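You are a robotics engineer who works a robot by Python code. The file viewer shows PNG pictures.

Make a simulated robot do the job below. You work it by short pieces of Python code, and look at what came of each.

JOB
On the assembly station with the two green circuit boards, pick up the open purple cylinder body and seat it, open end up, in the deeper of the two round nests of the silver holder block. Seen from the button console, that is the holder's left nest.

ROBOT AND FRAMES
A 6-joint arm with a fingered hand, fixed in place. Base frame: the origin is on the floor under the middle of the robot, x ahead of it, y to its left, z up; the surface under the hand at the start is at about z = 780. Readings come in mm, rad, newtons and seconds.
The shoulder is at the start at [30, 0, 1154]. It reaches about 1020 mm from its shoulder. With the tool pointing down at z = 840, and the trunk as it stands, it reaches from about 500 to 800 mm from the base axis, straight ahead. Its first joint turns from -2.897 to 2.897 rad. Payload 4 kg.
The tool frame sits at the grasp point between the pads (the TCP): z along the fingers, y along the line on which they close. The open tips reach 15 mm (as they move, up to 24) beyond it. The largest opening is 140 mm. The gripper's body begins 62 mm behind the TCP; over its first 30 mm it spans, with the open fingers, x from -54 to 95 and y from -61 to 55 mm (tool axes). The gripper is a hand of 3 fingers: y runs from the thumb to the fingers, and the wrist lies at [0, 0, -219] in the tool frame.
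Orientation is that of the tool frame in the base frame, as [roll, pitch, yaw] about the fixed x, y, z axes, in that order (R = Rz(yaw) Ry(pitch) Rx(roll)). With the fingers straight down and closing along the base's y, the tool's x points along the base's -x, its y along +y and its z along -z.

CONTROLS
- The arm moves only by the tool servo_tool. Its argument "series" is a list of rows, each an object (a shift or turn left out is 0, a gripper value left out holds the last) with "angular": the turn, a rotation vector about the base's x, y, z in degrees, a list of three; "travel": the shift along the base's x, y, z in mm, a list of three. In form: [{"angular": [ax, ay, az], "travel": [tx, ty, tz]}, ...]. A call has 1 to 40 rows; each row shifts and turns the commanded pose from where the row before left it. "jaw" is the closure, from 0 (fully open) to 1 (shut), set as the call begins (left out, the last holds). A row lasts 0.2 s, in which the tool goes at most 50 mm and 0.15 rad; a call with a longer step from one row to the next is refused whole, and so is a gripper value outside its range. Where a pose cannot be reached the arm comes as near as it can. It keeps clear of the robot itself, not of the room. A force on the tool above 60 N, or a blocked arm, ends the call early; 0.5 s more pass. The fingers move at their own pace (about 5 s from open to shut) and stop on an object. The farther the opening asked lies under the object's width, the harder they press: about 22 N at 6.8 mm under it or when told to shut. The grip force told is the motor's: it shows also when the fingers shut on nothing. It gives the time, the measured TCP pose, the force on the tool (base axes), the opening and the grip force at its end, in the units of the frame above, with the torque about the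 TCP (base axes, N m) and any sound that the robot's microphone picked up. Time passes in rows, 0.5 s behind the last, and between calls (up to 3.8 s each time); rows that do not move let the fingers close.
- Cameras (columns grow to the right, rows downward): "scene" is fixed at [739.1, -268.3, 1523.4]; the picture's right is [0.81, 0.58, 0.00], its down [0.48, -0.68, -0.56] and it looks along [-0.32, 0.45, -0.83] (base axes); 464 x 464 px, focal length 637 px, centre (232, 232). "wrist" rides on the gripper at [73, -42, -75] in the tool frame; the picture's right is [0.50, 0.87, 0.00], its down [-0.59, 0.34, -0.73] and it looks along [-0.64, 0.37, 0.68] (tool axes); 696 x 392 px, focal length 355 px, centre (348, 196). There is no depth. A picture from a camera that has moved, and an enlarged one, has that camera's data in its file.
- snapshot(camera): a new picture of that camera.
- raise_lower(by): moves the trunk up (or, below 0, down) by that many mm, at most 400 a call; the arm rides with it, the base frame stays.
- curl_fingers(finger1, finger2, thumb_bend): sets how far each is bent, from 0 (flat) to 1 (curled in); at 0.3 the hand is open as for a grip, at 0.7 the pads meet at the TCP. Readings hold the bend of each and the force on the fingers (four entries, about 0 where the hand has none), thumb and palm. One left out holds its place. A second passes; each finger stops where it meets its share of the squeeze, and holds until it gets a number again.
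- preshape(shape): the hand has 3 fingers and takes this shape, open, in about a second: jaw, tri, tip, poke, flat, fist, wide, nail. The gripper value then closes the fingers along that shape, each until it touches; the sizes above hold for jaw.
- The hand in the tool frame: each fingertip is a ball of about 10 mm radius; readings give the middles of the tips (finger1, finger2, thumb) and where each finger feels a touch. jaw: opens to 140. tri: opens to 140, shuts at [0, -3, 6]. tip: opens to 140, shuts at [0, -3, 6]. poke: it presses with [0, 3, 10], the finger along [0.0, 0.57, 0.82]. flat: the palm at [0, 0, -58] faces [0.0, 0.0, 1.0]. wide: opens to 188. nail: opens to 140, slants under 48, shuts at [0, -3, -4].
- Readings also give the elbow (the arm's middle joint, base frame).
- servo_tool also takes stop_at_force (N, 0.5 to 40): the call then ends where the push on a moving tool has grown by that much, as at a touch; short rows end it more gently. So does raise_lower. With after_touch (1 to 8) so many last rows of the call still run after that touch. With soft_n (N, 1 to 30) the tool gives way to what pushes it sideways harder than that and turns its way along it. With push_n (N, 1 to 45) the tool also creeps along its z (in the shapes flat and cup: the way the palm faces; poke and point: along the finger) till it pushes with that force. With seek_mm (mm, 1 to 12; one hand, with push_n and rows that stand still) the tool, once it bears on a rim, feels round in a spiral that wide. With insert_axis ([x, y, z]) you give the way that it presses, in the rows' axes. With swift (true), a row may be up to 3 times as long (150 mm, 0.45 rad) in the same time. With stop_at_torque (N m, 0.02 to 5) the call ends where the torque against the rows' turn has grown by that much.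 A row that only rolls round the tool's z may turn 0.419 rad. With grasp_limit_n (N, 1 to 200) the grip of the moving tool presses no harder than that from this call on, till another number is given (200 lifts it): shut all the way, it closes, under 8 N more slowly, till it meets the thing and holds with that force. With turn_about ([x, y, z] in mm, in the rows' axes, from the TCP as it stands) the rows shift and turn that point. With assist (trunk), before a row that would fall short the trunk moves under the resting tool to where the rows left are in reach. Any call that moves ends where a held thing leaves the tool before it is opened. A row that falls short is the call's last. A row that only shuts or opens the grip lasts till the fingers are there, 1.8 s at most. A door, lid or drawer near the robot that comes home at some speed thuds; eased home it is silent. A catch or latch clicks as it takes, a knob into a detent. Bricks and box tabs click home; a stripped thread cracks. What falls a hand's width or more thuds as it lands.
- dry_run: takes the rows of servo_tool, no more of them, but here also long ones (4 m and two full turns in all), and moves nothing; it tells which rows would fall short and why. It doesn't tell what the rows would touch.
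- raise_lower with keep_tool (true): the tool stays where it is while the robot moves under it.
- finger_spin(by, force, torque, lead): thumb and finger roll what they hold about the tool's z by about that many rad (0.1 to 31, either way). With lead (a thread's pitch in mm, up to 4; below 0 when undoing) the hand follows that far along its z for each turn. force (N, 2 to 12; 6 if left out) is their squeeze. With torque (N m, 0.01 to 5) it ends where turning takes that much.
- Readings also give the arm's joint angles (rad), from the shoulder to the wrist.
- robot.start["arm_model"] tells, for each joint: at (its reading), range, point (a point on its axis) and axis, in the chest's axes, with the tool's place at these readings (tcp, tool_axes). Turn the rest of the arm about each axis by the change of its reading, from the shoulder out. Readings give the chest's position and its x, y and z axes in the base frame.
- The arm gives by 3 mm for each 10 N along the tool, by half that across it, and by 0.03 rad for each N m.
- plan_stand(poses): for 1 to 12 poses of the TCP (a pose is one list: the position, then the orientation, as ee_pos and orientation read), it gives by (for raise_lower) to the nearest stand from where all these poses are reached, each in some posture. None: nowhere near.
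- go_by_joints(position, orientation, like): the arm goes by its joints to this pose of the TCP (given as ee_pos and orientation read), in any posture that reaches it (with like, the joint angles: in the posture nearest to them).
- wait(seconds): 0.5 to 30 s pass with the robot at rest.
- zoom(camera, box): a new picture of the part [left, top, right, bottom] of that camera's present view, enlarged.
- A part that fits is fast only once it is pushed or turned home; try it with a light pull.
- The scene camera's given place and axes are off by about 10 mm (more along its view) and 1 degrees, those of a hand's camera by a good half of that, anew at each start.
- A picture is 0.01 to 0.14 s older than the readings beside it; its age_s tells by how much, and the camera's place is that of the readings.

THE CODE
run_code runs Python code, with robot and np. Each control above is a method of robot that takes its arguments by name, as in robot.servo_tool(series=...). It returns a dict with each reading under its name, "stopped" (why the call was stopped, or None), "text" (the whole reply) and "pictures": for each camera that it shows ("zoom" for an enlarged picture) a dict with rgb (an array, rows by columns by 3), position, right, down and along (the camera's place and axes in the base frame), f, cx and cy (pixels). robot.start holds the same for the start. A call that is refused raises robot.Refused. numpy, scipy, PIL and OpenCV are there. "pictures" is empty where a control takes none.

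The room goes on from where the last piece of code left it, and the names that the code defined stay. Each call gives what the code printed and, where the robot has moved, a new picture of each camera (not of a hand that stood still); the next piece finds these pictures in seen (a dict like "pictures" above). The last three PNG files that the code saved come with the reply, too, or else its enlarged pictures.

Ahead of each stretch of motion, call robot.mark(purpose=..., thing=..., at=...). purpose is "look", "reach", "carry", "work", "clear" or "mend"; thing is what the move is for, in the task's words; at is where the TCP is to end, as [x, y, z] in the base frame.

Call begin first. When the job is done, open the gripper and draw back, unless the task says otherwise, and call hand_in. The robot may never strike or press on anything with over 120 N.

Request:
begin()

```text
The code runs in /workdir/runs/start0.
clock: 0.0
ee_pos: [566.4, 143.6, 1039.9]
orientation: [-3.14, 0.0, -3.14]
force: [0.2, 0.6, 0.4]
wrist_torque: [0.04, 0.0, 0.0]
gripper_width: 140.0
grasp_force: 0.1
shape: jaw
bend: [0.3, 0.3, 0.3]
finger forces: [0.0, 0.1, 0.1, 0.0, 0.0, 0.0]
fingertips: [[69.9, 40.0, 5.5], [-70.3, 40.0, 6.0], [0.3, -80.0, 6.2]]
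joint angles: [-0.264, 0.55, 0.0, 2.231, 0.0, 1.571, -1.307]
elbow: [213.5, 49.7, 1464.2]
trunk travel left (down, up): [-153.0, 437.0]
chest position: [0.8, 0.5, 1153.6]
chest axes: [[1.0, -0.0002, -0.0002], [0.0002, 1.0, -0.0001], [0.0002, 0.0001, 1.0]]
at 0 s; pictures: scene, wrist
```

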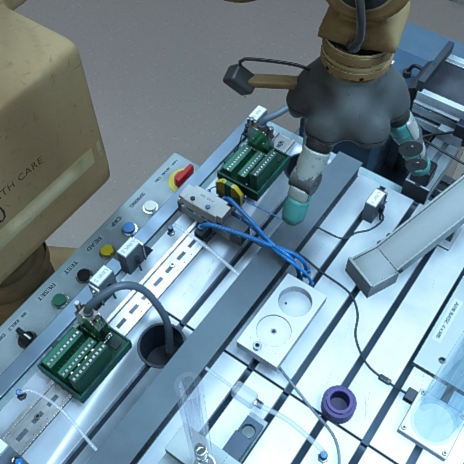

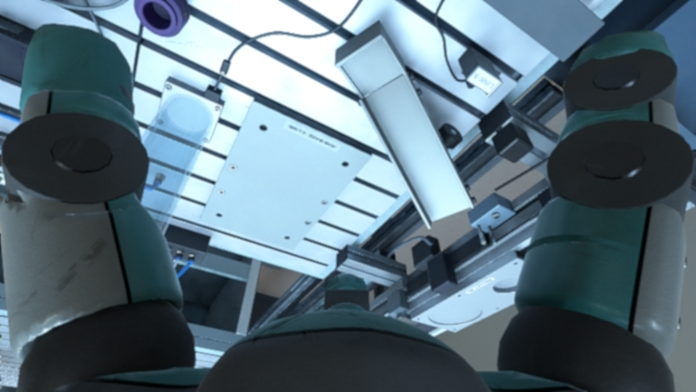

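```python
from PIL import Image
print(robot.start.keys())
for k,v in robot.start['pictures'].items():
    print(k,{a:b for a,b in v.items() if a!='rgb'})
print(robot.start['arm_model'])
z1=robot.zoom(camera='scene',box=[225,265,335,375])
z2=robot.zoom(camera='scene',box=[300,365,378,443])
z3=robot.zoom(camera='scene',box=[150,230,384,464])
for i,z in enumerate([z1,z2,z3]):
    p=z['pictures']['zoom']; print({a:b for a,b in p.items() if a!='rgb'},p['rgb'].shape)
    Image.fromarray(p['rgb']).save(f'z{i}.png')
```

```text
dict_keys(['stopped', 'text', 'clock', 'ee_pos', 'orientation', 'force', 'wrist_torque', 'gripper_width', 'grasp_force', 'shape', 'bend', 'finger forces', 'fingertips', 'joint angles', 'elbow', 'trunk travel left (down, up)', 'chest position', 'chest axes', 'pictures', 'arm_model'])
scene {'position': array([ 739.1, -268.3, 1523.4]), 'right': array([0.8143, 0.5805, 0.    ]), 'down': array([ 0.4824, -0.6766, -0.5563]), 'along': array([-0.3229,  0.453 , -0.831 ]), 'f': 637.4, 'cx': 232.0, 'cy': 232.0, 'age_s': 0.052}
wrist {'position': array([ 493.4,  102.7, 1113.2]), 'right': array([-4.990e-01,  8.666e-01,  7.000e-04]), 'down': array([0.5891, 0.3386, 0.7338]), 'along': array([ 0.6356,  0.3665, -0.6795]), 'f': 355.4, 'cx': 348.0, 'cy': 196.0, 'age_s': 0.028}
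{'at': [-0.2632, 0.54926, 0.0, 2.23053, -0.00017, 1.5708, -1.30743], 'range': [[-2.86234, 2.86234], [-0.90757, 1.46608], [0.0, 0.0], [0.48869, 2.9147], [-2.86234, 2.86234], [-2.00713, 2.00713], [-3.00197, 3.00197]], 'point': [[29.8, -0.1, -165.4], [29.7, -0.1, 0.3], [84.7, 14.7, 93.4], [213.1, 49.3, 310.8], [469.5, 118.3, 104.9], [566.1, 144.4, 104.9], [566.1, 144.4, 39.9]], 'axis': [[0.0002, 0.0001, -1.0], [0.0, 0.0, 0.0], [0.0, 0.0, 0.0], [0.0, 0.0, 0.0], [0.9656, 0.2601, 0.0003], [-0.2601, 0.9656, -0.0001], [0.0003, 0.0, -1.0]], 'slides': [False, False, False, False, False, False, False], 'tcp': [566.1, 144.4, -114.1], 'tool_axes': [[-1.0, 0.0002, -0.0003], [0.0002, 1.0, 0.0], [0.0003, 0.0, -1.0]]}
{'position': array([ 739.1, -268.3, 1523.4]), 'right': array([0.8143, 0.5805, 0.    ]), 'down': array([ 0.4824, -0.6766, -0.5563]), 'along': array([-0.3229,  0.453 , -0.831 ]), 'f': 2688.7, 'cx': 29.5, 'cy': -139.2, 'age_s': 0.052} (464, 464, 3)
{'position': array([ 739.1, -268.3, 1523.4]), 'right': array([0.8143, 0.5805, 0.    ]), 'down': array([ 0.4824, -0.6766, -0.5563]), 'along': array([-0.3229,  0.453 , -0.831 ]), 'f': 3791.8, 'cx': -404.5, 'cy': -791.2, 'age_s': 0.052} (464, 464, 3)
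{'position': array([ 739.1, -268.3, 1523.4]), 'right': array([0.8143, 0.5805, 0.    ]), 'down': array([ 0.4824, -0.6766, -0.5563]), 'along': array([-0.3229,  0.453 , -0.831 ]), 'f': 1263.9, 'cx': 162.6, 'cy': 4.0, 'age_s': 0.052} (464, 464, 3)
at 0 s; pictures: z0.png, z1.png, z2.png
```

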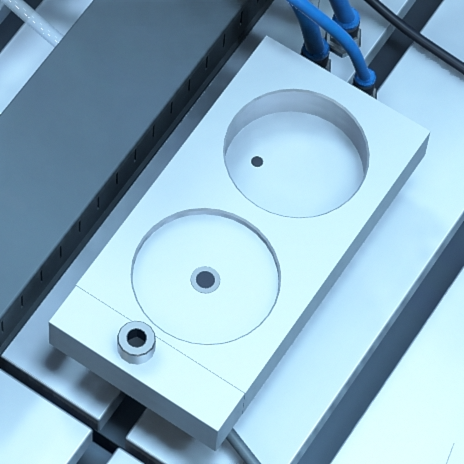

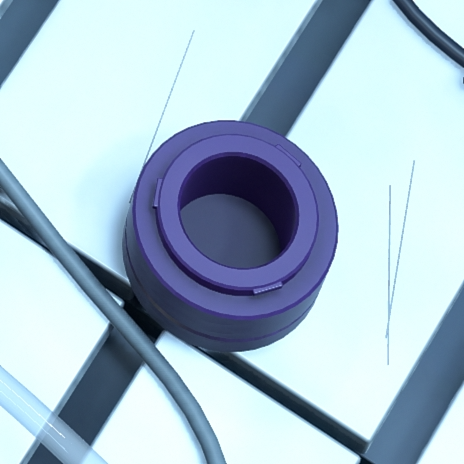

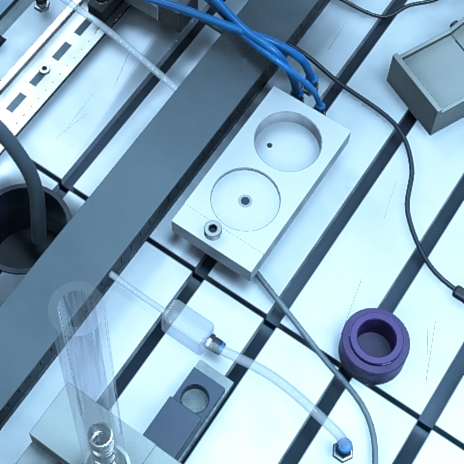

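```python
Z1=z1['pictures']['zoom'];Z2=z2['pictures']['zoom'];Z3=z3['pictures']['zoom']
S0=robot.start['pictures']['scene'];W0=robot.start['pictures']['wrist']
def ray(p,u,v):
    d=p['along']+p['right']*(u-p['cx'])/p['f']+p['down']*(v-p['cy'])/p['f']
    return np.array(p['position'],float),d/np.linalg.norm(d)
def onz(p,u,v,z):
    o,d=ray(p,u,v); return o+d*(z-o[2])/d[2]
def proj(p,X):
    X=np.array(X,float)-p['position']
    return np.stack([p['cx']+p['f']*(X@p['right'])/(X@p['along']),p['cy']+p['f']*(X@p['down'])/(X@p['along'])],-1)
def tri(rs):
    A=np.zeros((3,3));b=np.zeros(3)
    for o,d in rs:
        M=np.eye(3)-np.outer(d,d);A+=M;b+=M@o
    X=np.linalg.solve(A,b)
    return X,[np.linalg.norm(np.cross(X-o,d)) for o,d in rs]
for z in (780,790,805,815):
    print(z,onz(Z2,238,210,z),onz(Z1,296,153,z),onz(Z1,206,276,z), np.linalg.norm(onz(Z2,133,218,z)-onz(Z2,338,218,z)), np.linalg.norm(onz(Z1,223,153,z)-onz(Z1,369,153,z)))
print(tri([ray(Z2,238,210),ray(W0,158,12)]))
w1=robot.zoom(camera='wrist',box=[110,0,226,80])['pictures']['zoom']
Image.fromarray(w1['rgb']).save('z0.png')
Image.fromarray(S0['rgb']).resize((1160,1160),Image.LANCZOS).save('z1.png')
z4=robot.zoom(camera='scene',box=[290,290,464,464])['pictures']['zoom']
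Image.fromarray(z4['rgb']).save('z2.png')
```

```text
780 [695.35240669  15.03855102 780.        ] [580.85452234  96.12732923 780.        ] [581.03955684  45.16287716 780.        ] 41.052089929746884 45.28420012318399
790 [695.94088656  11.22716347 790.        ] [582.98319436  91.22515908 790.        ] [583.16573983  40.94626595 790.        ] 40.49986918815759 44.675050269495706
805 [696.82360636   5.51008213 805.        ] [586.17620238  83.87190385 805.        ] [586.35501431  34.62134914 805.        ] 39.67153807577373 43.76132548896342
815 [697.41208622   1.69869457 815.        ] [588.3048744   78.96973369 815.        ] [588.48119729  30.40473793 815.        ] 39.11931733418444 43.15217563527511
(array([691.72741553,  16.57900527, 767.49937978]), [np.float64(4.215069209607663), np.float64(4.215069209607684)])
at 0 s; pictures: z0.png, z1.png, z2.png
```

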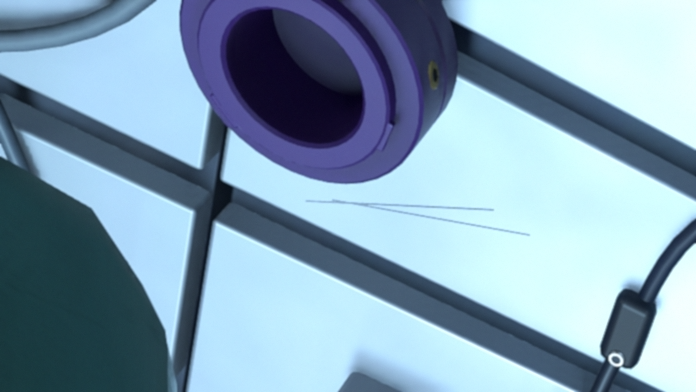

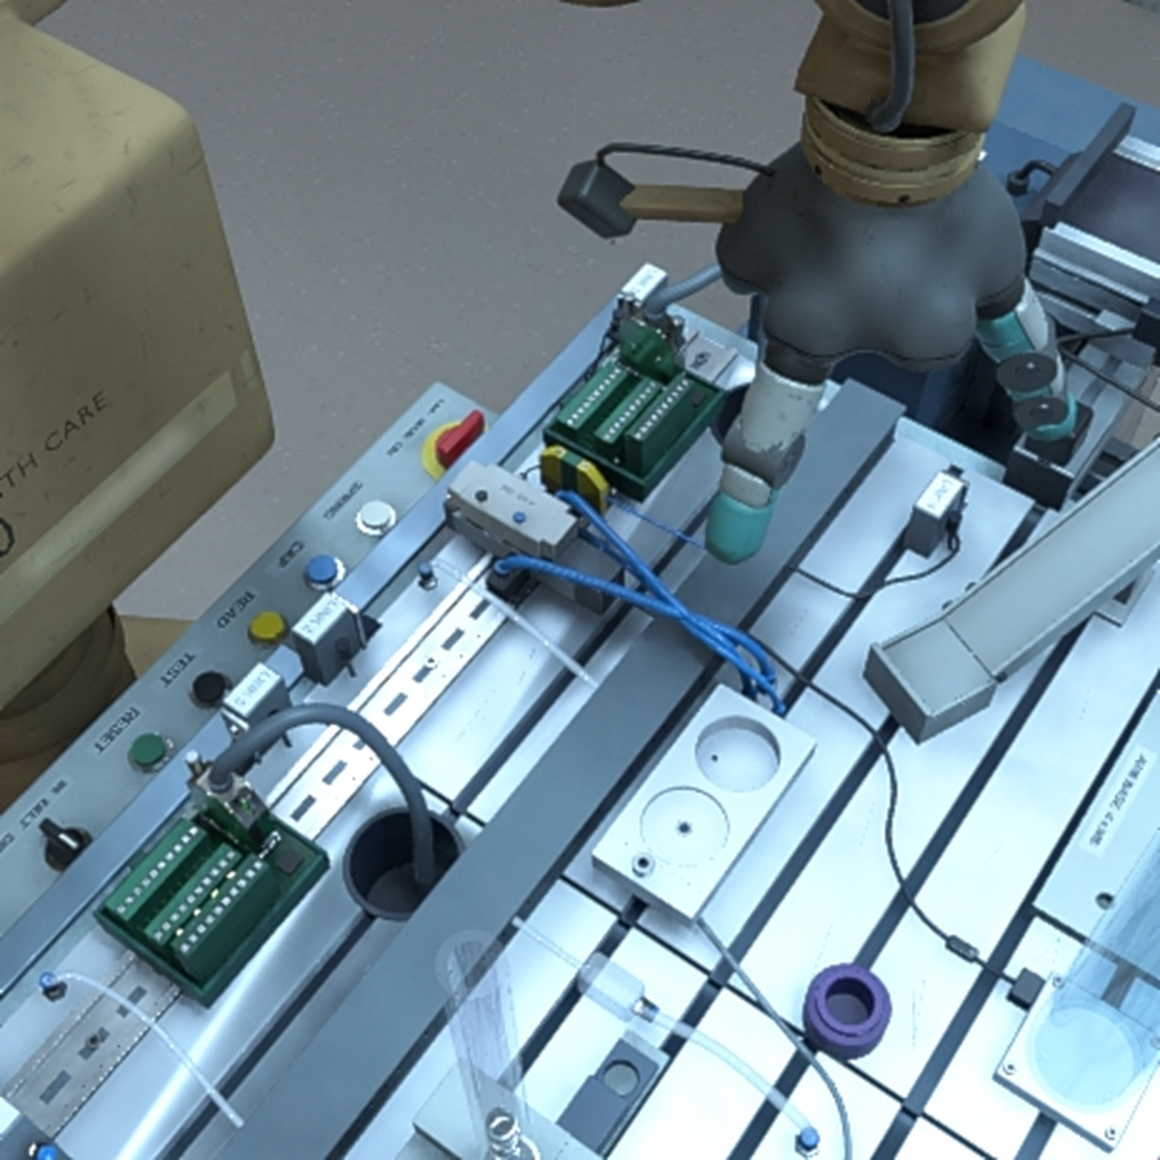

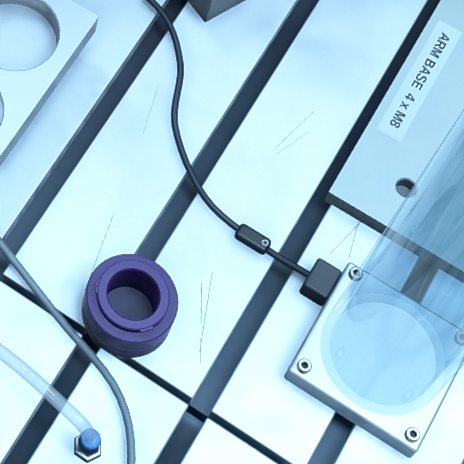

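```python
print(tri([ray(Z2,238,210),ray(w1,294,76)]))
print(tri([ray(z4,265,243),ray(w1,616,360)]))
print(tri([ray(Z2,388,364),ray(w1,306,201)]))
print(tri([ray(Z2,414,161),ray(w1,529,235)]))
w2=robot.zoom(camera='wrist',box=[90,50,380,280])['pictures']['zoom']
Image.fromarray(w2['rgb']).save('z0.png')
w3=robot.zoom(camera='wrist',box=[290,0,560,240])['pictures']['zoom']
Image.fromarray(w3['rgb']).save('z1.png')
z5=robot.zoom(camera='scene',box=[150,334,280,464])['pictures']['zoom']
Image.fromarray(z5['rgb']).save('z2.png')
for p in (w2,w3,z5): print({a:b for a,b in p.items() if a!='rgb'},p['rgb'].shape)
```

```text
(array([692.73025078,  16.30312494, 770.53658964]), [np.float64(3.0387303005768556), np.float64(3.038730300576725)])
(array([730.94467049,  82.22137496, 751.03850864]), [np.float64(1.6386394207299266), np.float64(1.6386394207300836)])
(array([732.72143977,  15.83360222, 745.04538626]), [np.float64(2.896879237087206), np.float64(2.896879237087128)])
(array([716.85665817,  57.92964372, 743.59120535]), [np.float64(2.202486357664496), np.float64(2.2024863576645153)])
{'position': array([ 493.4,  102.7, 1113.2]), 'right': array([-4.990e-01,  8.666e-01,  7.000e-04]), 'down': array([0.5891, 0.3386, 0.7338]), 'along': array([ 0.6356,  0.3665, -0.6795]), 'f': 605.7, 'cx': 540.6, 'cy': 248.8, 'age_s': 0.028} (392, 696, 3)
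{'position': array([ 493.4,  102.7, 1113.2]), 'right': array([-4.990e-01,  8.666e-01,  7.000e-04]), 'down': array([0.5891, 0.3386, 0.7338]), 'along': array([ 0.6356,  0.3665, -0.6795]), 'f': 580.5, 'cx': 222.2, 'cy': 320.1, 'age_s': 0.028} (392, 696, 3)
{'position': array([ 739.1, -268.3, 1523.4]), 'right': array([0.8143, 0.5805, 0.    ]), 'down': array([ 0.4824, -0.6766, -0.5563]), 'along': array([-0.3229,  0.453 , -0.831 ]), 'f': 2275.1, 'cx': 292.7, 'cy': -364.1, 'age_s': 0.052} (464, 464, 3)
at 0 s; pictures: z0.png, z1.png, z2.png
```

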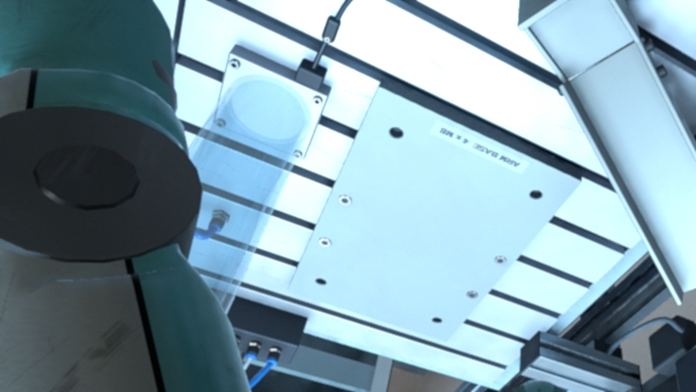

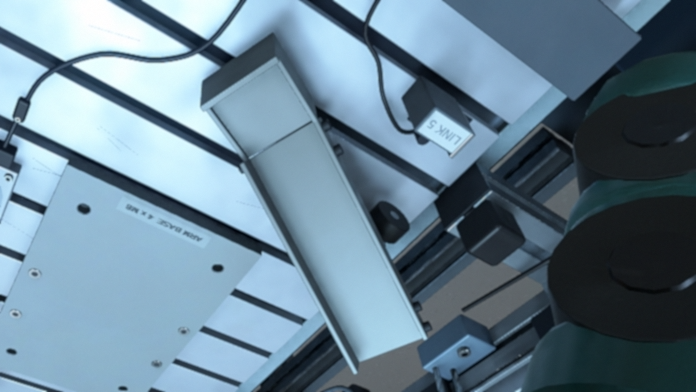

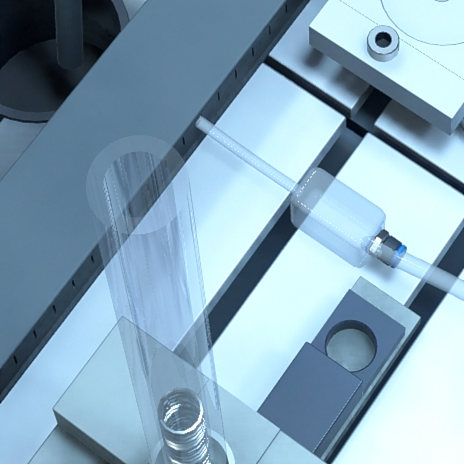

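```python
z6=robot.zoom(camera='scene',box=[320,140,420,240])['pictures']['zoom']
z7=robot.zoom(camera='scene',box=[335,225,425,315])['pictures']['zoom']
z8=robot.zoom(camera='scene',box=[210,20,450,260])['pictures']['zoom']
for i,p in enumerate((z6,z7,z8)): Image.fromarray(p['rgb']).resize((928,928),Image.LANCZOS).save(f'z{i}.png')
```

```text
at 0 s; pictures: z0.png, z1.png, z2.png
```

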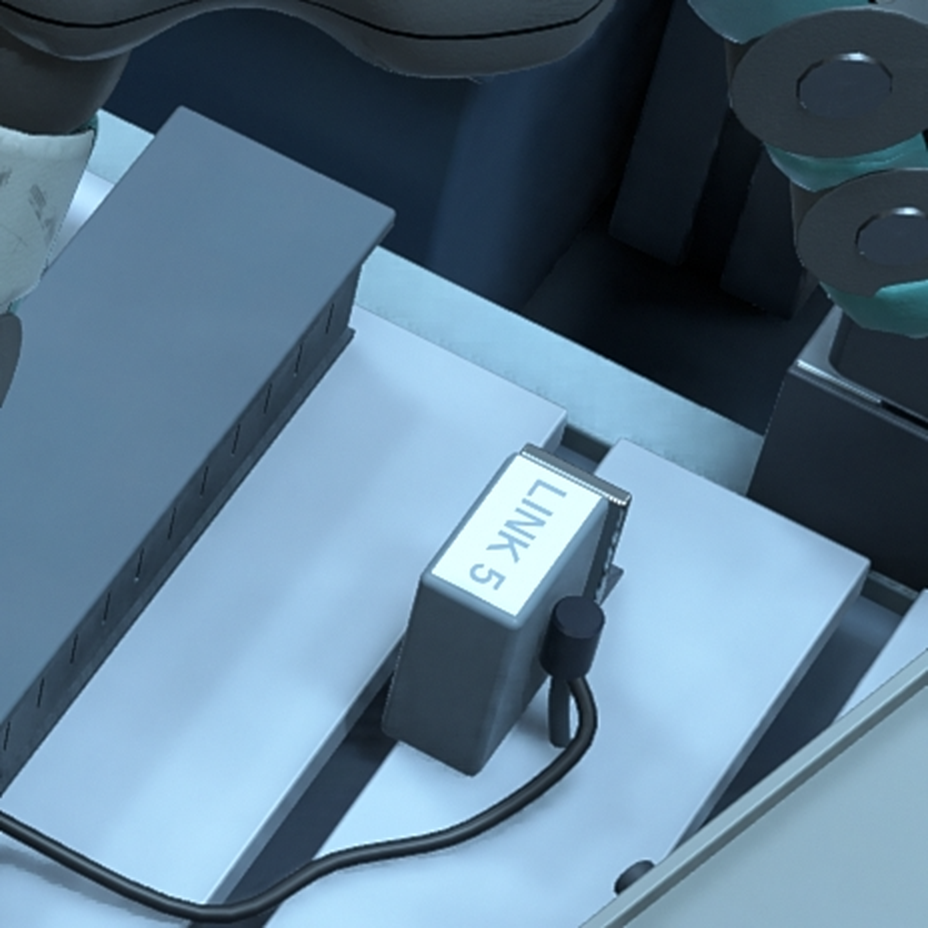

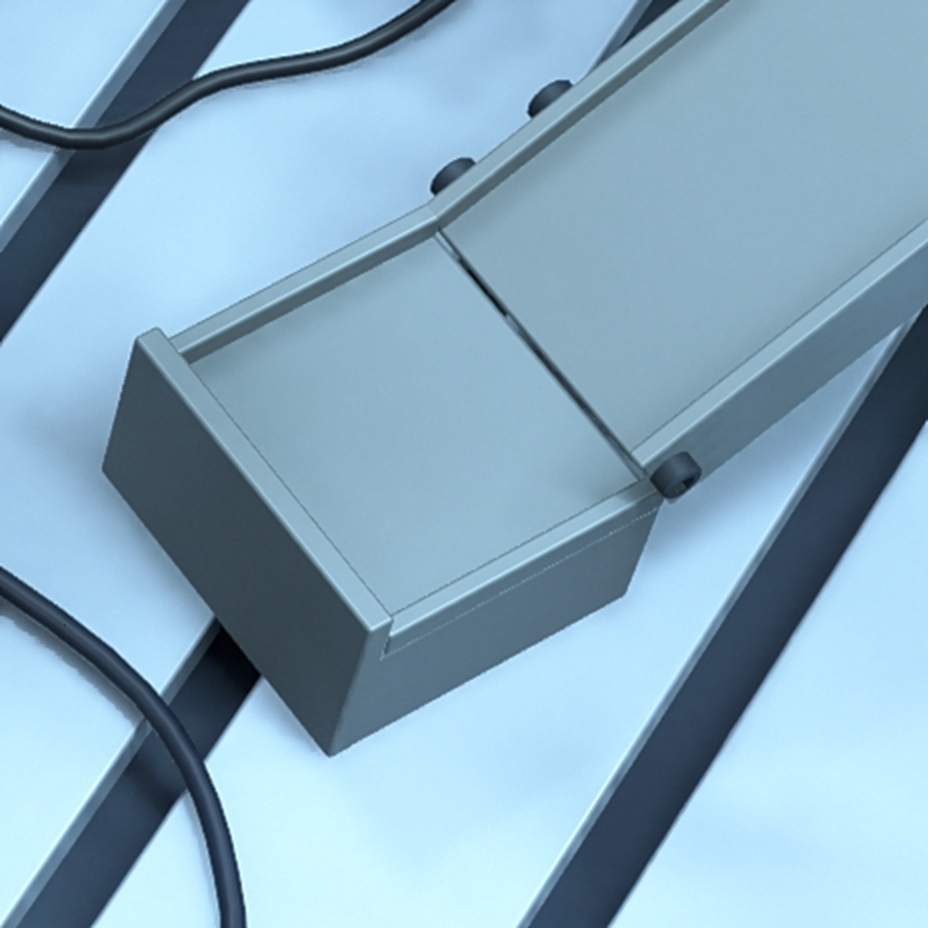

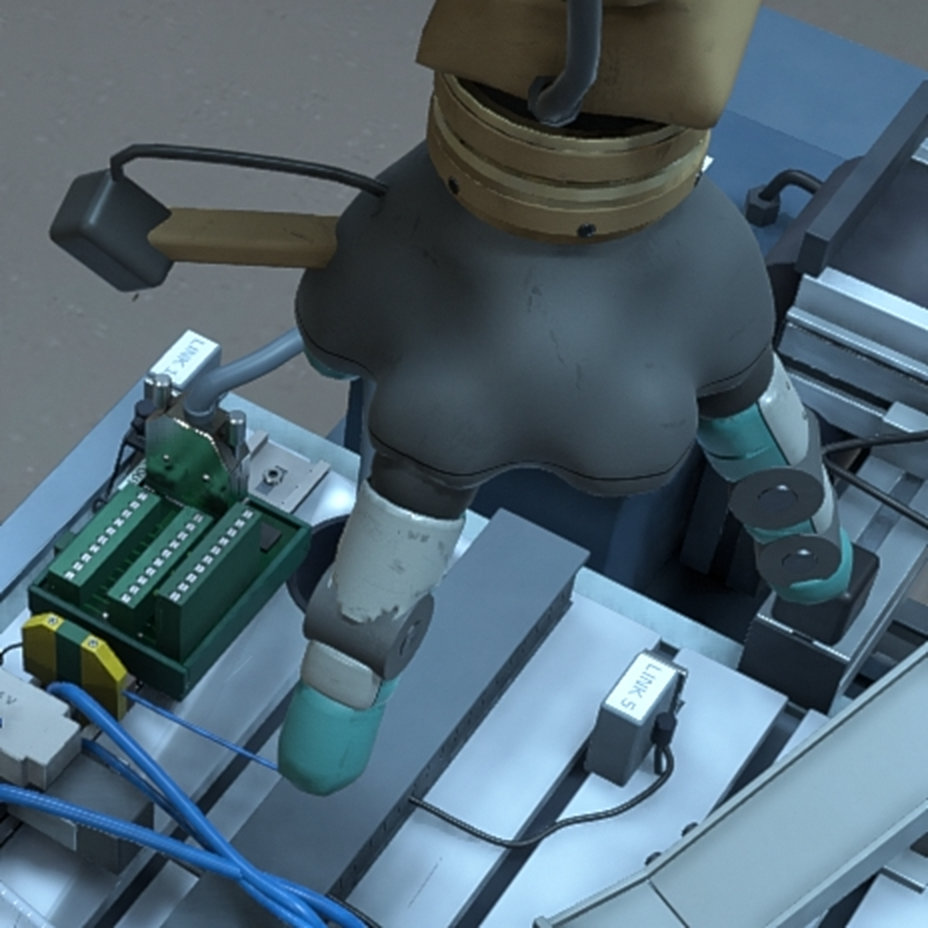

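```python
from scipy.spatial.transform import Rotation as Rot
from scipy.optimize import least_squares
def Rof(o): return Rot.from_euler('xyz',o).as_matrix()
def tagw(p): p['kind']='w'; return p
def tags(p): p['kind']='s'; return p
for p in (S0,Z1,Z2,Z3,z4,z5,z6,z7,z8): tags(p)
for p in (W0,w1,w2,w3): tagw(p)
def corr(p,c):
    c=c[:6] if p['kind']=='s' else c[6:12]
    A=np.stack([p['right'],p['down'],p['along']],1)
    U,_,Vt=np.linalg.svd(A);A=U@Vt
    B=A@Rot.from_rotvec(np.radians(c[3:])).as_matrix()
    q=dict(p);q['position']=p['position']+A@c[:3];q['right'],q['down'],q['along']=B.T
    return q
obs={
'body':[(Z2,238,210),(w1,294,76)],
'ring':[(z4,265,243),(w1,616,360)],
'T1':[(Z2,388,364),(w1,306,201)],
'T2':[(Z2,414,161),(w1,529,235)],
'T3':[(Z2,390,185),(w1,493,210)],
'hole':[(z4,405,187),(w2,396,132)],
's1':[(z4,356,273),(w2,317,99)],
's2':[(z4,305,366),(w2,235,63)],
's3':[(z4,413,434),(w2,220,122)],
'sl1':[(z7,138/2,338/2),(w3,277,57)],
'sl2':[(z7,372/2,630/2),(w3,201,108)],
'T4':[(z7,103/2,469/2),(w3,273,33)],
'T5':[(z7,331/2,756/2),(w3,203,81)],
'l1':[(z6,431/2,572/2),(w3,436,108)],
'l2':[(z6,516/2,616/2),(w3,418,130)],
'd1':[(z6,395/2,212/2),(w3,574,99)],
'd2':[(z6,182/2,106/2),(w3,641,38)],
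}
def BA(obs,extra=None,x0c=None):
    names=list(obs)
    X0=np.array([tri([ray(*o) for o in obs[n]])[0] for n in names])
    def res(x):
        c=x[:12];zt=x[12];X=x[13:].reshape(-1,3)
        r=list(c/np.array([7,7,12,.7,.7,.7,4,4,6,.45,.45,.45]))
        cache={}
        for n,P in zip(names,X):
            for p,u,v in obs[n]:
                if id(p) not in cache: cache[id(p)]=corr(p,c)
                r+=list((proj(cache[id(p)],P)-[u,v])/(1.0 if p['f']<1000 else 1.5))
            if n.startswith('T'): r.append((P[2]-zt)/0.3)
        if extra: r+=extra(c,zt,dict(zip(names,X)))
        return np.array(r)
    s=least_squares(res,np.r_[np.zeros(12),748,X0.ravel()],loss='soft_l1',f_scale=2)
    cov=np.linalg.pinv(s.jac.T@s.jac);sd=np.sqrt(np.diag(cov))
    print('cal',s.x[:12].round(2),'zt',s.x[12].round(1),sd[12].round(1),'cost',s.cost)
    for n,P,e in zip(names,s.x[13:].reshape(-1,3),sd[13:].reshape(-1,3)): print(n,P.round(1),e.round(1),[ (proj(corr(p,s.x[:12]),P)-[u,v]).round(1).tolist() for p,u,v in obs[n]])
    return s.x[:12],s.x[12],dict(zip(names,s.x[13:].reshape(-1,3)))
c,zt,P=BA(obs)
R0=Rof(robot.start['orientation']);p0=np.array(robot.start['ee_pos'])
for t in robot.start['fingertips']: print(proj(z8,p0+R0@t)*2,proj(corr(z8,c),p0+R0@t)*2)
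for z in (770,780,790): print(z,onz(corr(Z1,c),296,153,z),onz(corr(Z1,c),206,276,z))
print('magazine',onz(corr(z4,c),382,353,zt+12))
for z in (780,800,850,900,950): print('spring tube top?',z,onz(corr(z5,c),139,186,z),onz(corr(z5,c),195,464,z))
```

```text
cal [-3.39  0.    0.35  0.9   0.04  0.69  0.08  0.76  1.74 -0.08  0.18 -0.31] zt 758.9 9.6 cost 4.661825179906648
body [685.   19.9 784.4] [6.1 4.6 9.1] [[-0.7, 0.2], [0.2, 0.5]]
ring [722.3  83.9 765.8] [6.7 4.8 9.6] [[0.7, -0.3], [-0.1, -0.3]]
T1 [724.1  19.3 758.9] [6.7 4.8 9.6] [[0.5, -0.1], [-0.1, -0.5]]
T2 [708.3  60.2 758.9] [6.5 4.7 9.6] [[0.5, -0.3], [-0.3, -0.4]]
T3 [706.7  52.7 759. ] [6.4 4.7 9.6] [[0.4, 0.1], [0.1, -0.5]]
hole [763.7 144.5 769.5] [7.3 5.3 9.7] [[-0.0, 0.0], [0.0, 0.0]]
s1 [762.5  90.6 772.8] [7.2 4.9 9.5] [[-1.0, 0.6], [0.3, 0.6]]
s2 [762.6  39.3 772.1] [7.2 4.8 9.5] [[-0.5, 0.2], [0.1, 0.3]]
s3 [814.   38.8 772.4] [8.1 4.9 9.6] [[-0.8, 0.4], [0.2, 0.5]]
sl1 [597.  197.5 791.7] [5.3 5.6 9.1] [[0.1, -0.0], [-0.0, -0.1]]
sl2 [643.2 175.3 792.6] [5.7 5.4 9.1] [[0.6, -0.3], [-0.3, -0.6]]
T4 [597.1 197.3 758.9] [5.4 5.7 9.7] [[0.1, 0.1], [0.0, -0.1]]
T5 [643.2 175.7 758.9] [5.8 5.5 9.7] [[-0.3, -0.4], [-0.4, 0.4]]
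l1 [573.2 291.  798.2] [5.4 7.2 9.3] [[-0.8, 0.8], [0.5, 0.8]]
l2 [588.1 290.9 798.8] [5.4 7.2 9.3] [[0.1, -0.1], [-0.1, -0.1]]
d1 [531.  362.2 787.3] [ 5.4  9.1 10.1] [[0.1, -0.1], [-0.1, -0.1]]
d2 [490.7 363.6 786.4] [ 5.5  9.6 10.7] [[0.2, -0.2], [-0.1, -0.2]]
[316.14091678 281.1783498 ] [319.51958054 318.33508057]
[769.13733538 502.83548058] [775.58286025 533.46372758]
[293.63381244 676.66387181] [303.91561055 712.59795705]
770 [567.93977229 110.58136152 770.        ] [567.689544    58.34727178 770.        ]
780 [570.17430015 105.52637911 780.        ] [569.92739447  53.98587016 780.        ]
790 [572.40882801 100.47139669 790.        ] [572.16524494  49.62446854 790.        ]
magazine [788.292292    64.74794038 770.908126  ]
spring tube top? 780 [525.40499622 -67.3245154  780.        ] [ 595.50446099 -130.57867008  780.        ]
spring tube top? 800 [531.07897328 -72.78237014 800.        ] [ 599.2917806 -134.3341021  800.       ]
spring tube top? 850 [545.26391593 -86.42700701 850.        ] [ 608.76007964 -143.72268215  850.        ]
spring tube top? 900 [ 559.44885858 -100.07164387  900.        ] [ 618.22837867 -153.11126219  900.        ]
spring tube top? 950 [ 573.63380122 -113.71628073  950.        ] [ 627.6966777  -162.49984224  950.        ]
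at 0 s; pictures: none, as the robot has not moved
```

```python
ft=[p0+R0@t for t in robot.start['fingertips']]
def ex(c,zt,P):
    q=corr(z8,c)
    return list((proj(q,ft[2])*2-[322,752])/10)+list((proj(q,ft[1])*2-[810,565])/10)
c,zt,P=BA(obs,ex)
def ex2(c,zt,P): return ex(c,zt,P)+[(zt-780)/3]
c,zt,P=BA(obs,ex2)
for z in (790,800,810): print(z,onz(corr(Z1,c),296,153,z),onz(corr(Z1,c),206,276,z))
print('magazine',onz(corr(z4,c),382,353,zt+12))
for z in (780,800,850,900,950,1000): print('spring tube top?',z,onz(corr(z5,c),139,186,z),onz(corr(z5,c),195,464,z))
```

```text
cal [-5.7  -7.76 12.74  0.99 -0.08  0.6   2.42  1.54 -5.18 -0.03  0.33 -0.34] zt 773.0 7.9 cost 7.128047124059879
body [674.8  22.4 797.8] [3.  3.7 7.4] [[-0.7, 0.2], [0.2, 0.6]]
ring [710.9  85.  779.7] [3.3 3.9 7.9] [[0.7, -0.3], [-0.1, -0.3]]
T1 [712.8  22.  772.9] [3.4 3.9 7.9] [[0.5, -0.2], [-0.2, -0.4]]
T2 [697.4  61.8 772.9] [3.2 3.8 7.9] [[0.5, -0.3], [-0.3, -0.4]]
T3 [695.8  54.5 773. ] [3.2 3.8 7.9] [[0.4, 0.1], [0.1, -0.4]]
hole [751.2 144.  783.2] [3.8 4.4 8. ] [[-0.0, 0.0], [0.0, 0.0]]
s1 [750.1  91.5 786.4] [3.8 4.  7.9] [[-1.0, 0.6], [0.3, 0.6]]
s2 [750.3  41.5 785.7] [3.8 3.9 7.9] [[-0.5, 0.2], [0.1, 0.3]]
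s3 [800.4  41.2 786. ] [4.6 4.1 8. ] [[-0.8, 0.4], [0.2, 0.5]]
sl1 [588.6 195.3 805.2] [2.6 4.6 7.4] [[0.1, -0.0], [-0.0, -0.1]]
sl2 [633.7 173.8 805.9] [2.6 4.4 7.4] [[0.6, -0.3], [-0.3, -0.6]]
T4 [588.7 195.2 773. ] [2.7 4.7 7.9] [[0.2, 0.2], [0.2, -0.2]]
T5 [633.6 174.3 772.9] [2.7 4.5 7.9] [[-0.3, -0.3], [-0.3, 0.3]]
l1 [565.2 286.3 811.7] [2.9 6.1 7.6] [[-0.8, 0.8], [0.5, 0.8]]
l2 [579.7 286.2 812.2] [2.8 6.  7.6] [[0.1, -0.1], [-0.1, -0.1]]
d1 [523.9 355.6 801.2] [3.5 7.7 8.4] [[0.1, -0.1], [-0.1, -0.1]]
d2 [484.7 356.8 800.4] [4.  8.3 9. ] [[0.2, -0.2], [-0.1, -0.2]]
cal [-5.27 -8.04 17.56  1.03 -0.05  0.59  0.72  3.02 -5.87 -0.1   0.26 -0.35] zt 779.1 2.8 cost 7.470240723353908
body [674.2  22.  803.5] [2.8 3.7 2.7] [[-0.8, 0.2], [0.2, 0.6]]
ring [709.8  83.7 785.8] [3.  3.5 3. ] [[0.7, -0.3], [-0.1, -0.3]]
T1 [711.7  21.6 779.1] [3.1 3.8 2.9] [[0.4, -0.2], [-0.2, -0.4]]
T2 [696.5  60.9 779.1] [3.  3.6 2.9] [[0.5, -0.3], [-0.3, -0.4]]
T3 [694.9  53.6 779.2] [3.  3.6 2.9] [[0.4, 0.1], [0.1, -0.4]]
hole [749.6 142.  789.4] [3.3 3.5 3.2] [[0.0, -0.0], [-0.0, -0.0]]
s1 [748.6  90.2 792.5] [3.3 3.6 3.1] [[-1.0, 0.5], [0.3, 0.6]]
s2 [748.7  40.8 791.8] [3.3 3.8 3. ] [[-0.5, 0.2], [0.1, 0.3]]
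s3 [798.1  40.4 792.1] [3.7 3.9 3.1] [[-0.7, 0.4], [0.2, 0.5]]
sl1 [589.1 192.7 810.8] [2.5 3.3 2.9] [[0.1, -0.1], [-0.1, -0.1]]
sl2 [633.6 171.5 811.5] [2.5 3.2 2.9] [[0.6, -0.4], [-0.3, -0.7]]
T4 [589.2 192.6 779.1] [2.6 3.4 2.9] [[0.2, 0.2], [0.1, -0.2]]
T5 [633.6 171.9 779.1] [2.6 3.4 2.9] [[-0.2, -0.3], [-0.3, 0.3]]
l1 [566.1 282.5 817.4] [2.6 3.8 3.3] [[-0.8, 0.8], [0.5, 0.8]]
l2 [580.4 282.4 817.9] [2.6 3.7 3.2] [[0.1, -0.1], [-0.1, -0.1]]
d1 [525.3 350.7 807.3] [3.  4.8 4.1] [[0.0, -0.0], [-0.0, -0.0]]
d2 [486.7 351.7 806.7] [3.2 5.4 4.8] [[0.1, -0.1], [-0.1, -0.1]]
790 [561.3848039  108.99667908 790.        ] [561.28301851  58.72941778 790.        ]
800 [563.65058264 103.92306613 800.        ] [563.55020453  54.35079756 800.        ]
810 [565.91636139  98.84945317 810.        ] [565.81739056  49.97217734 810.        ]
magazine [773.33638487  65.12426375 791.11805419]
spring tube top? 780 [515.35590712 -56.8757087  780.        ] [ 584.78415436 -119.23032339  780.        ]
spring tube top? 800 [521.08109505 -62.36041602 800.        ] [ 588.61570049 -123.01432084  800.        ]
spring tube top? 850 [535.39406488 -76.07218431 850.        ] [ 598.1945658  -132.47431446  850.        ]
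spring tube top? 900 [549.70703472 -89.7839526  900.        ] [ 607.77343111 -141.93430808  900.        ]
spring tube top? 950 [ 564.02000455 -103.49572089  950.        ] [ 617.35229643 -151.39430169  950.        ]
spring tube top? 1000 [ 578.33297438 -117.20748918 1000.        ] [ 626.93116174 -160.85429531 1000.        ]
at 0 s; pictures: none, as the robot has not moved
```

```python
import cv2
za=tags(robot.zoom(camera='scene',box=[255,263,333,341])['pictures']['zoom'])
def circ(C,r,n=120):
    a=np.linspace(0,2*np.pi,n,endpoint=False)
    return np.array(C)+np.stack([r*np.cos(a),r*np.sin(a),0*a],1)
def draw(p,curves,name,s=2,c_=None):
    im=cv2.resize(p['rgb'],None,fx=s,fy=s,interpolation=cv2.INTER_CUBIC)
    q=corr(p,c if c_ is None else c_)
    for cu in curves:
        for u,v in proj(q,cu)*s:
            if abs(u)<1e4 and abs(v)<1e4: cv2.circle(im,(int(round(u)),int(round(v))),1,(255,0,0),-1)
    Image.fromarray(im).save(name)
draw(za,[],'z0.png'); 
im=Z2['rgb'].astype(float)/255
Image.fromarray(cv2.resize((im**0.6*255).astype(np.uint8)[100:370,100:370],None,fx=4,fy=4,interpolation=cv2.INTER_CUBIC)).save('z1.png')
draw(W0,[circ([774,65,z],24) for z in (791,850,900,950,1000,1050)],'z2.png')
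print(robot.dry_run(series=[{'travel':[109,-122,-150]},{'travel':[0,0,-85]},{'travel':[0,0,60]},{'travel':[-110,78,0]},{'travel':[0,0,-45]}])['text'])
```

```text
every row is in reach
fingertips at the last pose, as now bent (base frame): [[495.0, 140.0, 813.0], [635.0, 140.0, 813.0], [565.0, 20.0, 813.0]]
at 0 s; pictures: scene, wrist, z0.png, z1.png, z2.png
```

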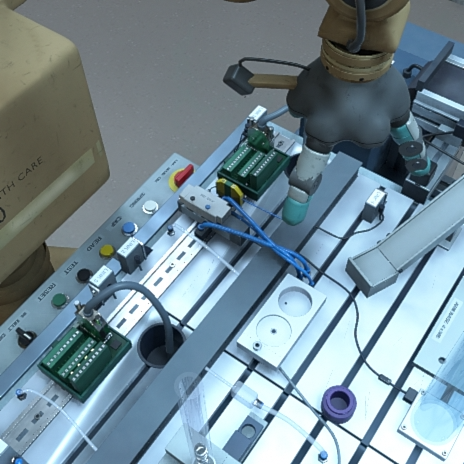

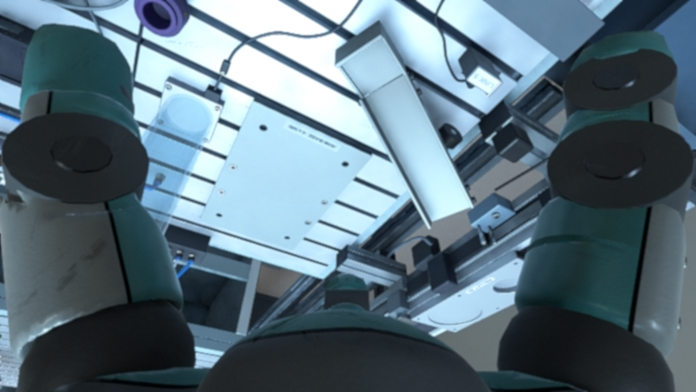

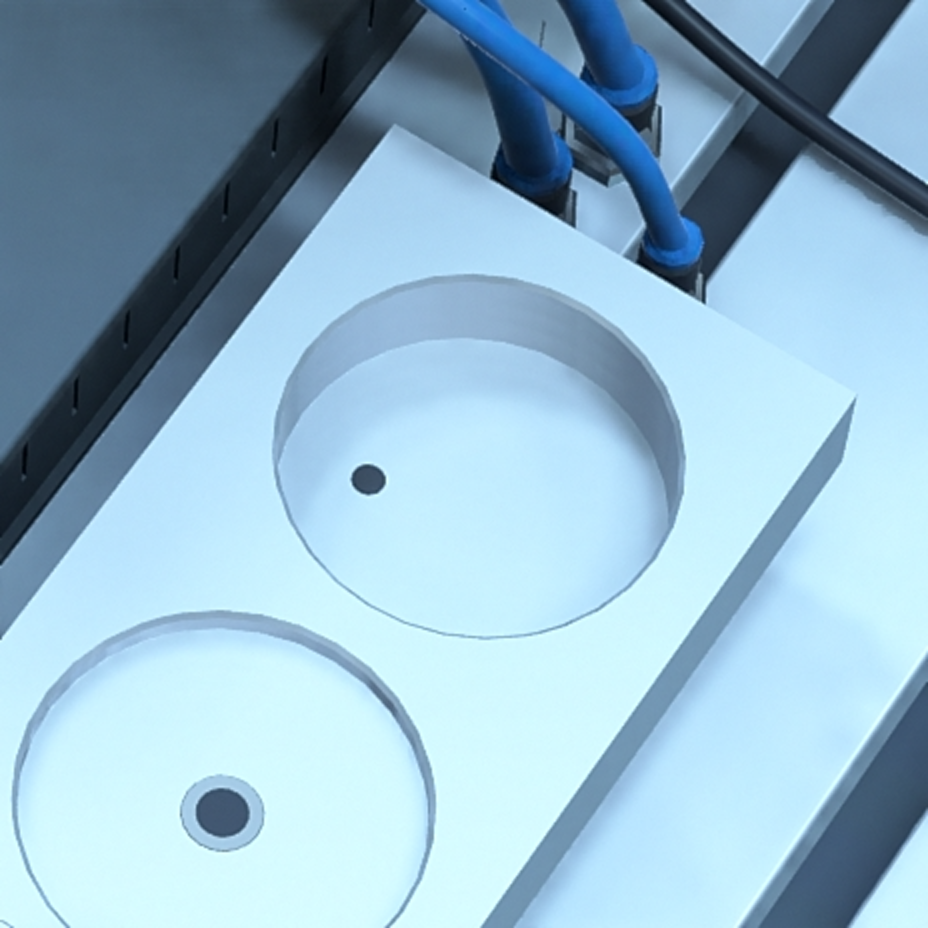

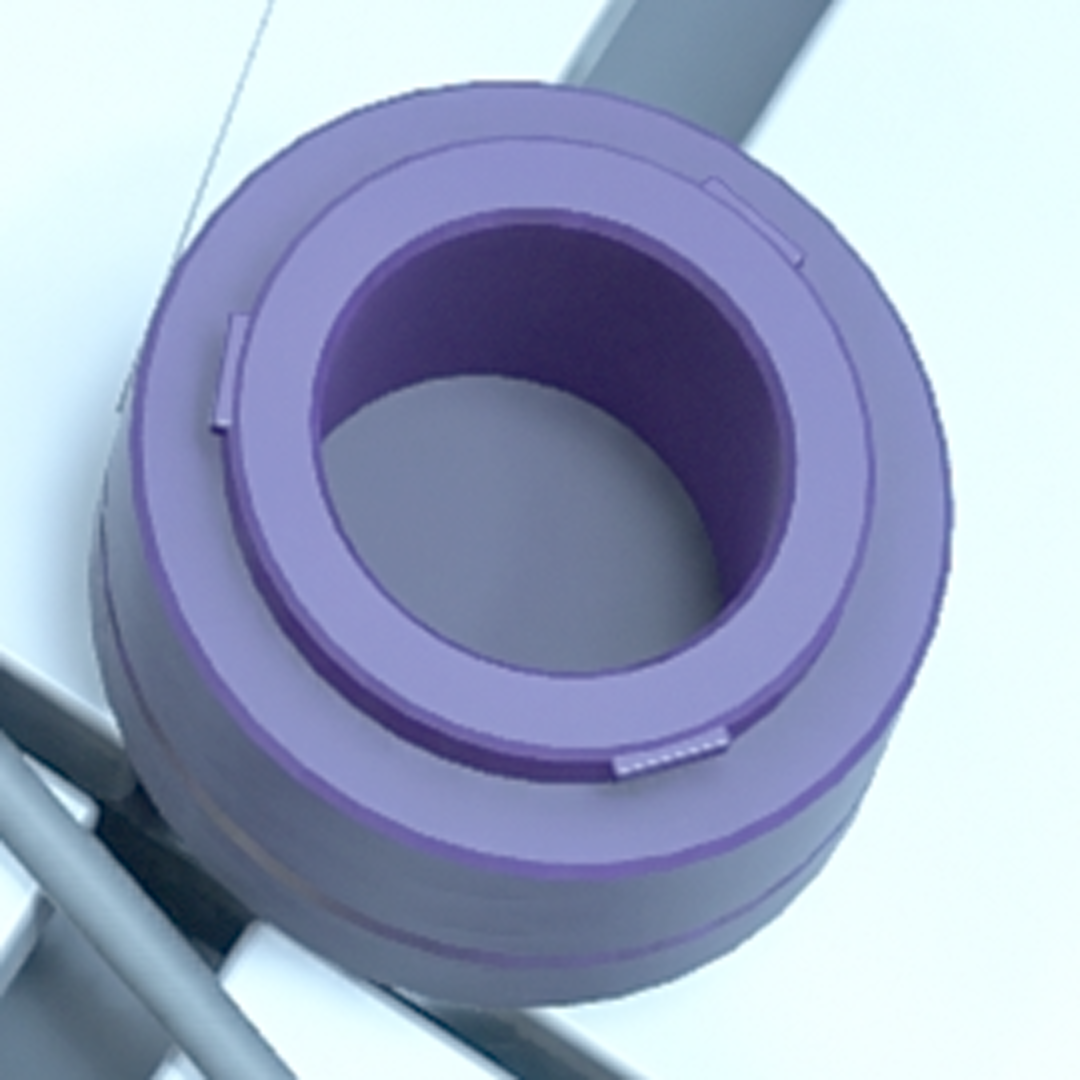

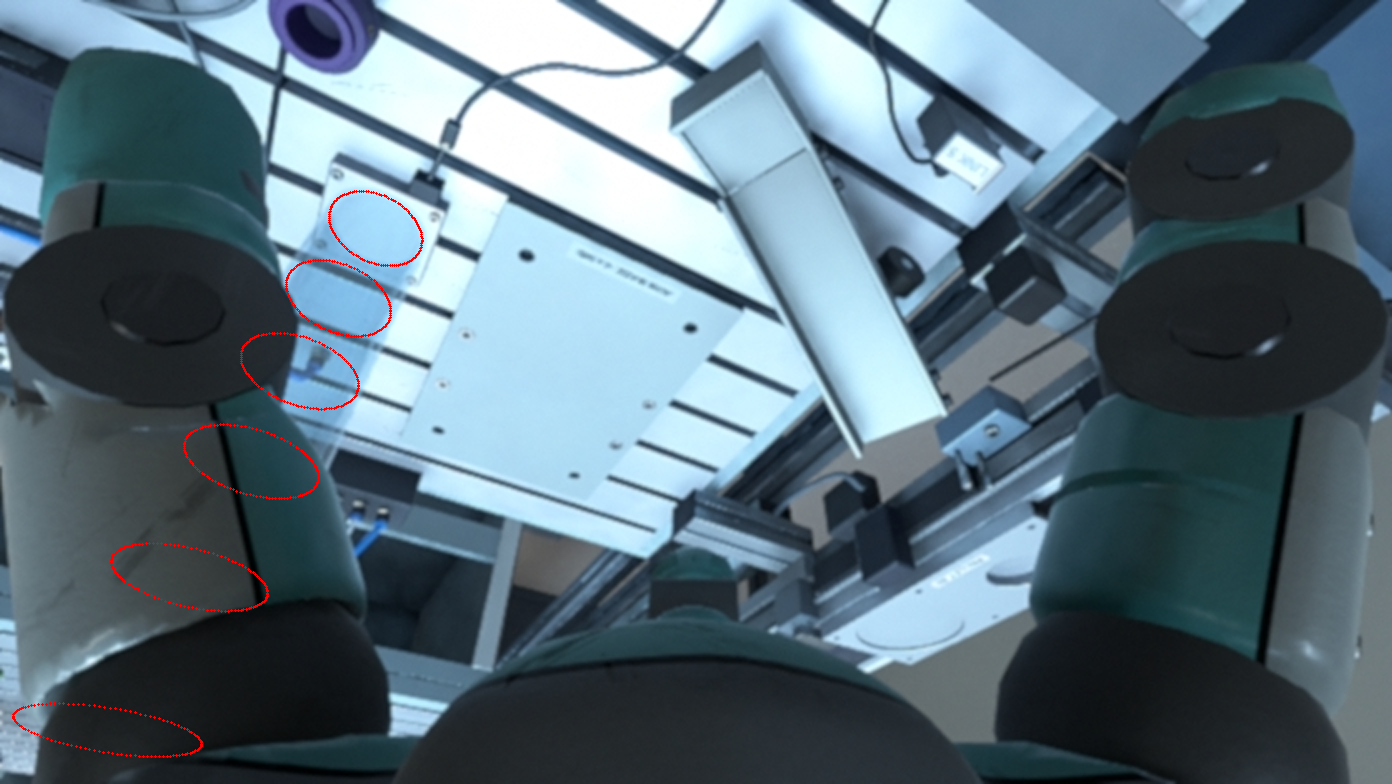

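```python
def rows(d,n,ang=(0,0,0)):
    t=np.linspace(0,1,n+1);s=np.diff(t*t*(3-2*t))
    return [{'travel':(np.array(d,float)*k).tolist(),'angular':(np.array(ang,float)*k).tolist()} for k in s]
def show(r): print(r['text'])
robot.mark(purpose='reach',thing='open purple cylinder body',at=[675,22,810])
cmd=np.array([668,24,872.])
r1=robot.servo_tool(series=rows(cmd-p0,14),jaw=0.53)
show(r1)
W1=tagw(r1['pictures']['wrist']);S1=tags(r1['pictures']['scene'])
```

```text
clock: 3.2
ee_pos: [667.3, 25.6, 872.3]
orientation: [-3.14, 0.0, -3.14]
force: [0.7, -0.9, 0.2]
wrist_torque: [0.02, 0.0, 0.0]
gripper_width: 65.6
grasp_force: 0.0
shape: jaw
bend: [0.51, 0.51, 0.51]
finger forces: [0.0, 0.0, 0.0, 0.1, 0.0, 0.0]
fingertips: [[37.7, 22.1, 6.3], [-37.1, 21.9, 5.9], [-0.2, -43.1, 5.9]]
joint angles: [-0.04, 1.033, 0.0, 2.405, 0.0, 1.571, -1.531]
elbow: [339.9, 13.7, 1339.6]
joints allow a turn about the tool's z of: [4.538, -1.396]
trunk travel left (down, up): [-153.0, 437.0]
chest position: [0.8, 0.5, 1153.6]
chest axes: [[1.0, 0.0, -0.0003], [0.0, 1.0, -0.0001], [0.0003, 0.0001, 1.0]]
Traceback (most recent call last):
  File "code8", line 10, in <module>
    W1=tagw(r1['pictures']['wrist']);S1=tags(r1['pictures']['scene'])
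            ~~~~~~~~~~~~~~^^^^^^^^^
KeyError: 'wrist'
at 3 s; pictures: scene, wrist
```

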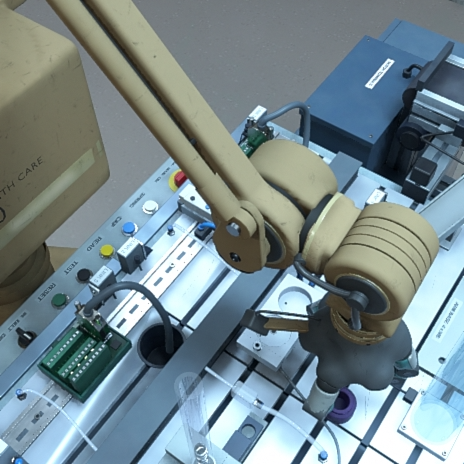

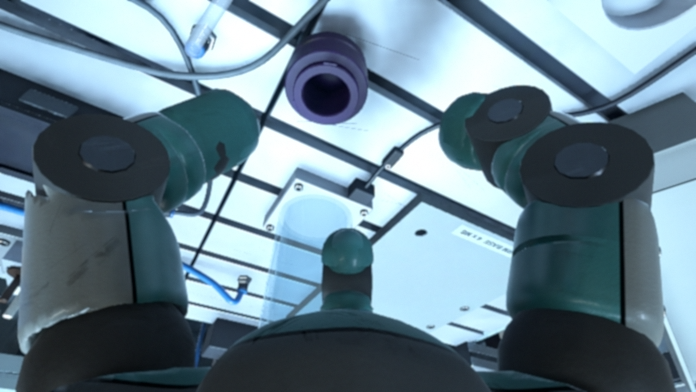

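```python
W1=tagw(seen['wrist']);S1=tags(seen['scene'])
wa=tagw(robot.zoom(camera='wrist',box=[230,15,440,135])['pictures']['zoom'])
wb=tagw(robot.zoom(camera='wrist',box=[240,120,480,255])['pictures']['zoom'])
draw(wa,[],'z0.png');draw(wb,[],'z1.png');draw(W1,[],'z2.png')
p1=np.array(r1['ee_pos']);R1=Rof(r1['orientation'])
for W,pp,uv in ((W0,p0,(82,154)),(W0,p0,(3,154)),(W1,p1,(107,152)),(W1,p1,(33,152))):
    o,d=ray(W,*uv);o=R1.T@(o-pp);d=R1.T@d
    print(o+d*(12-o[0])/d[0])
```

```text
[ 12.         -61.86776001 -23.33584605]
[ 12.         -70.87588207 -28.56780083]
[ 12.         -59.95681175 -19.76797648]
[ 12.         -69.22153277 -25.21630368]
at 3 s; pictures: z0.png, z1.png, z2.png
```

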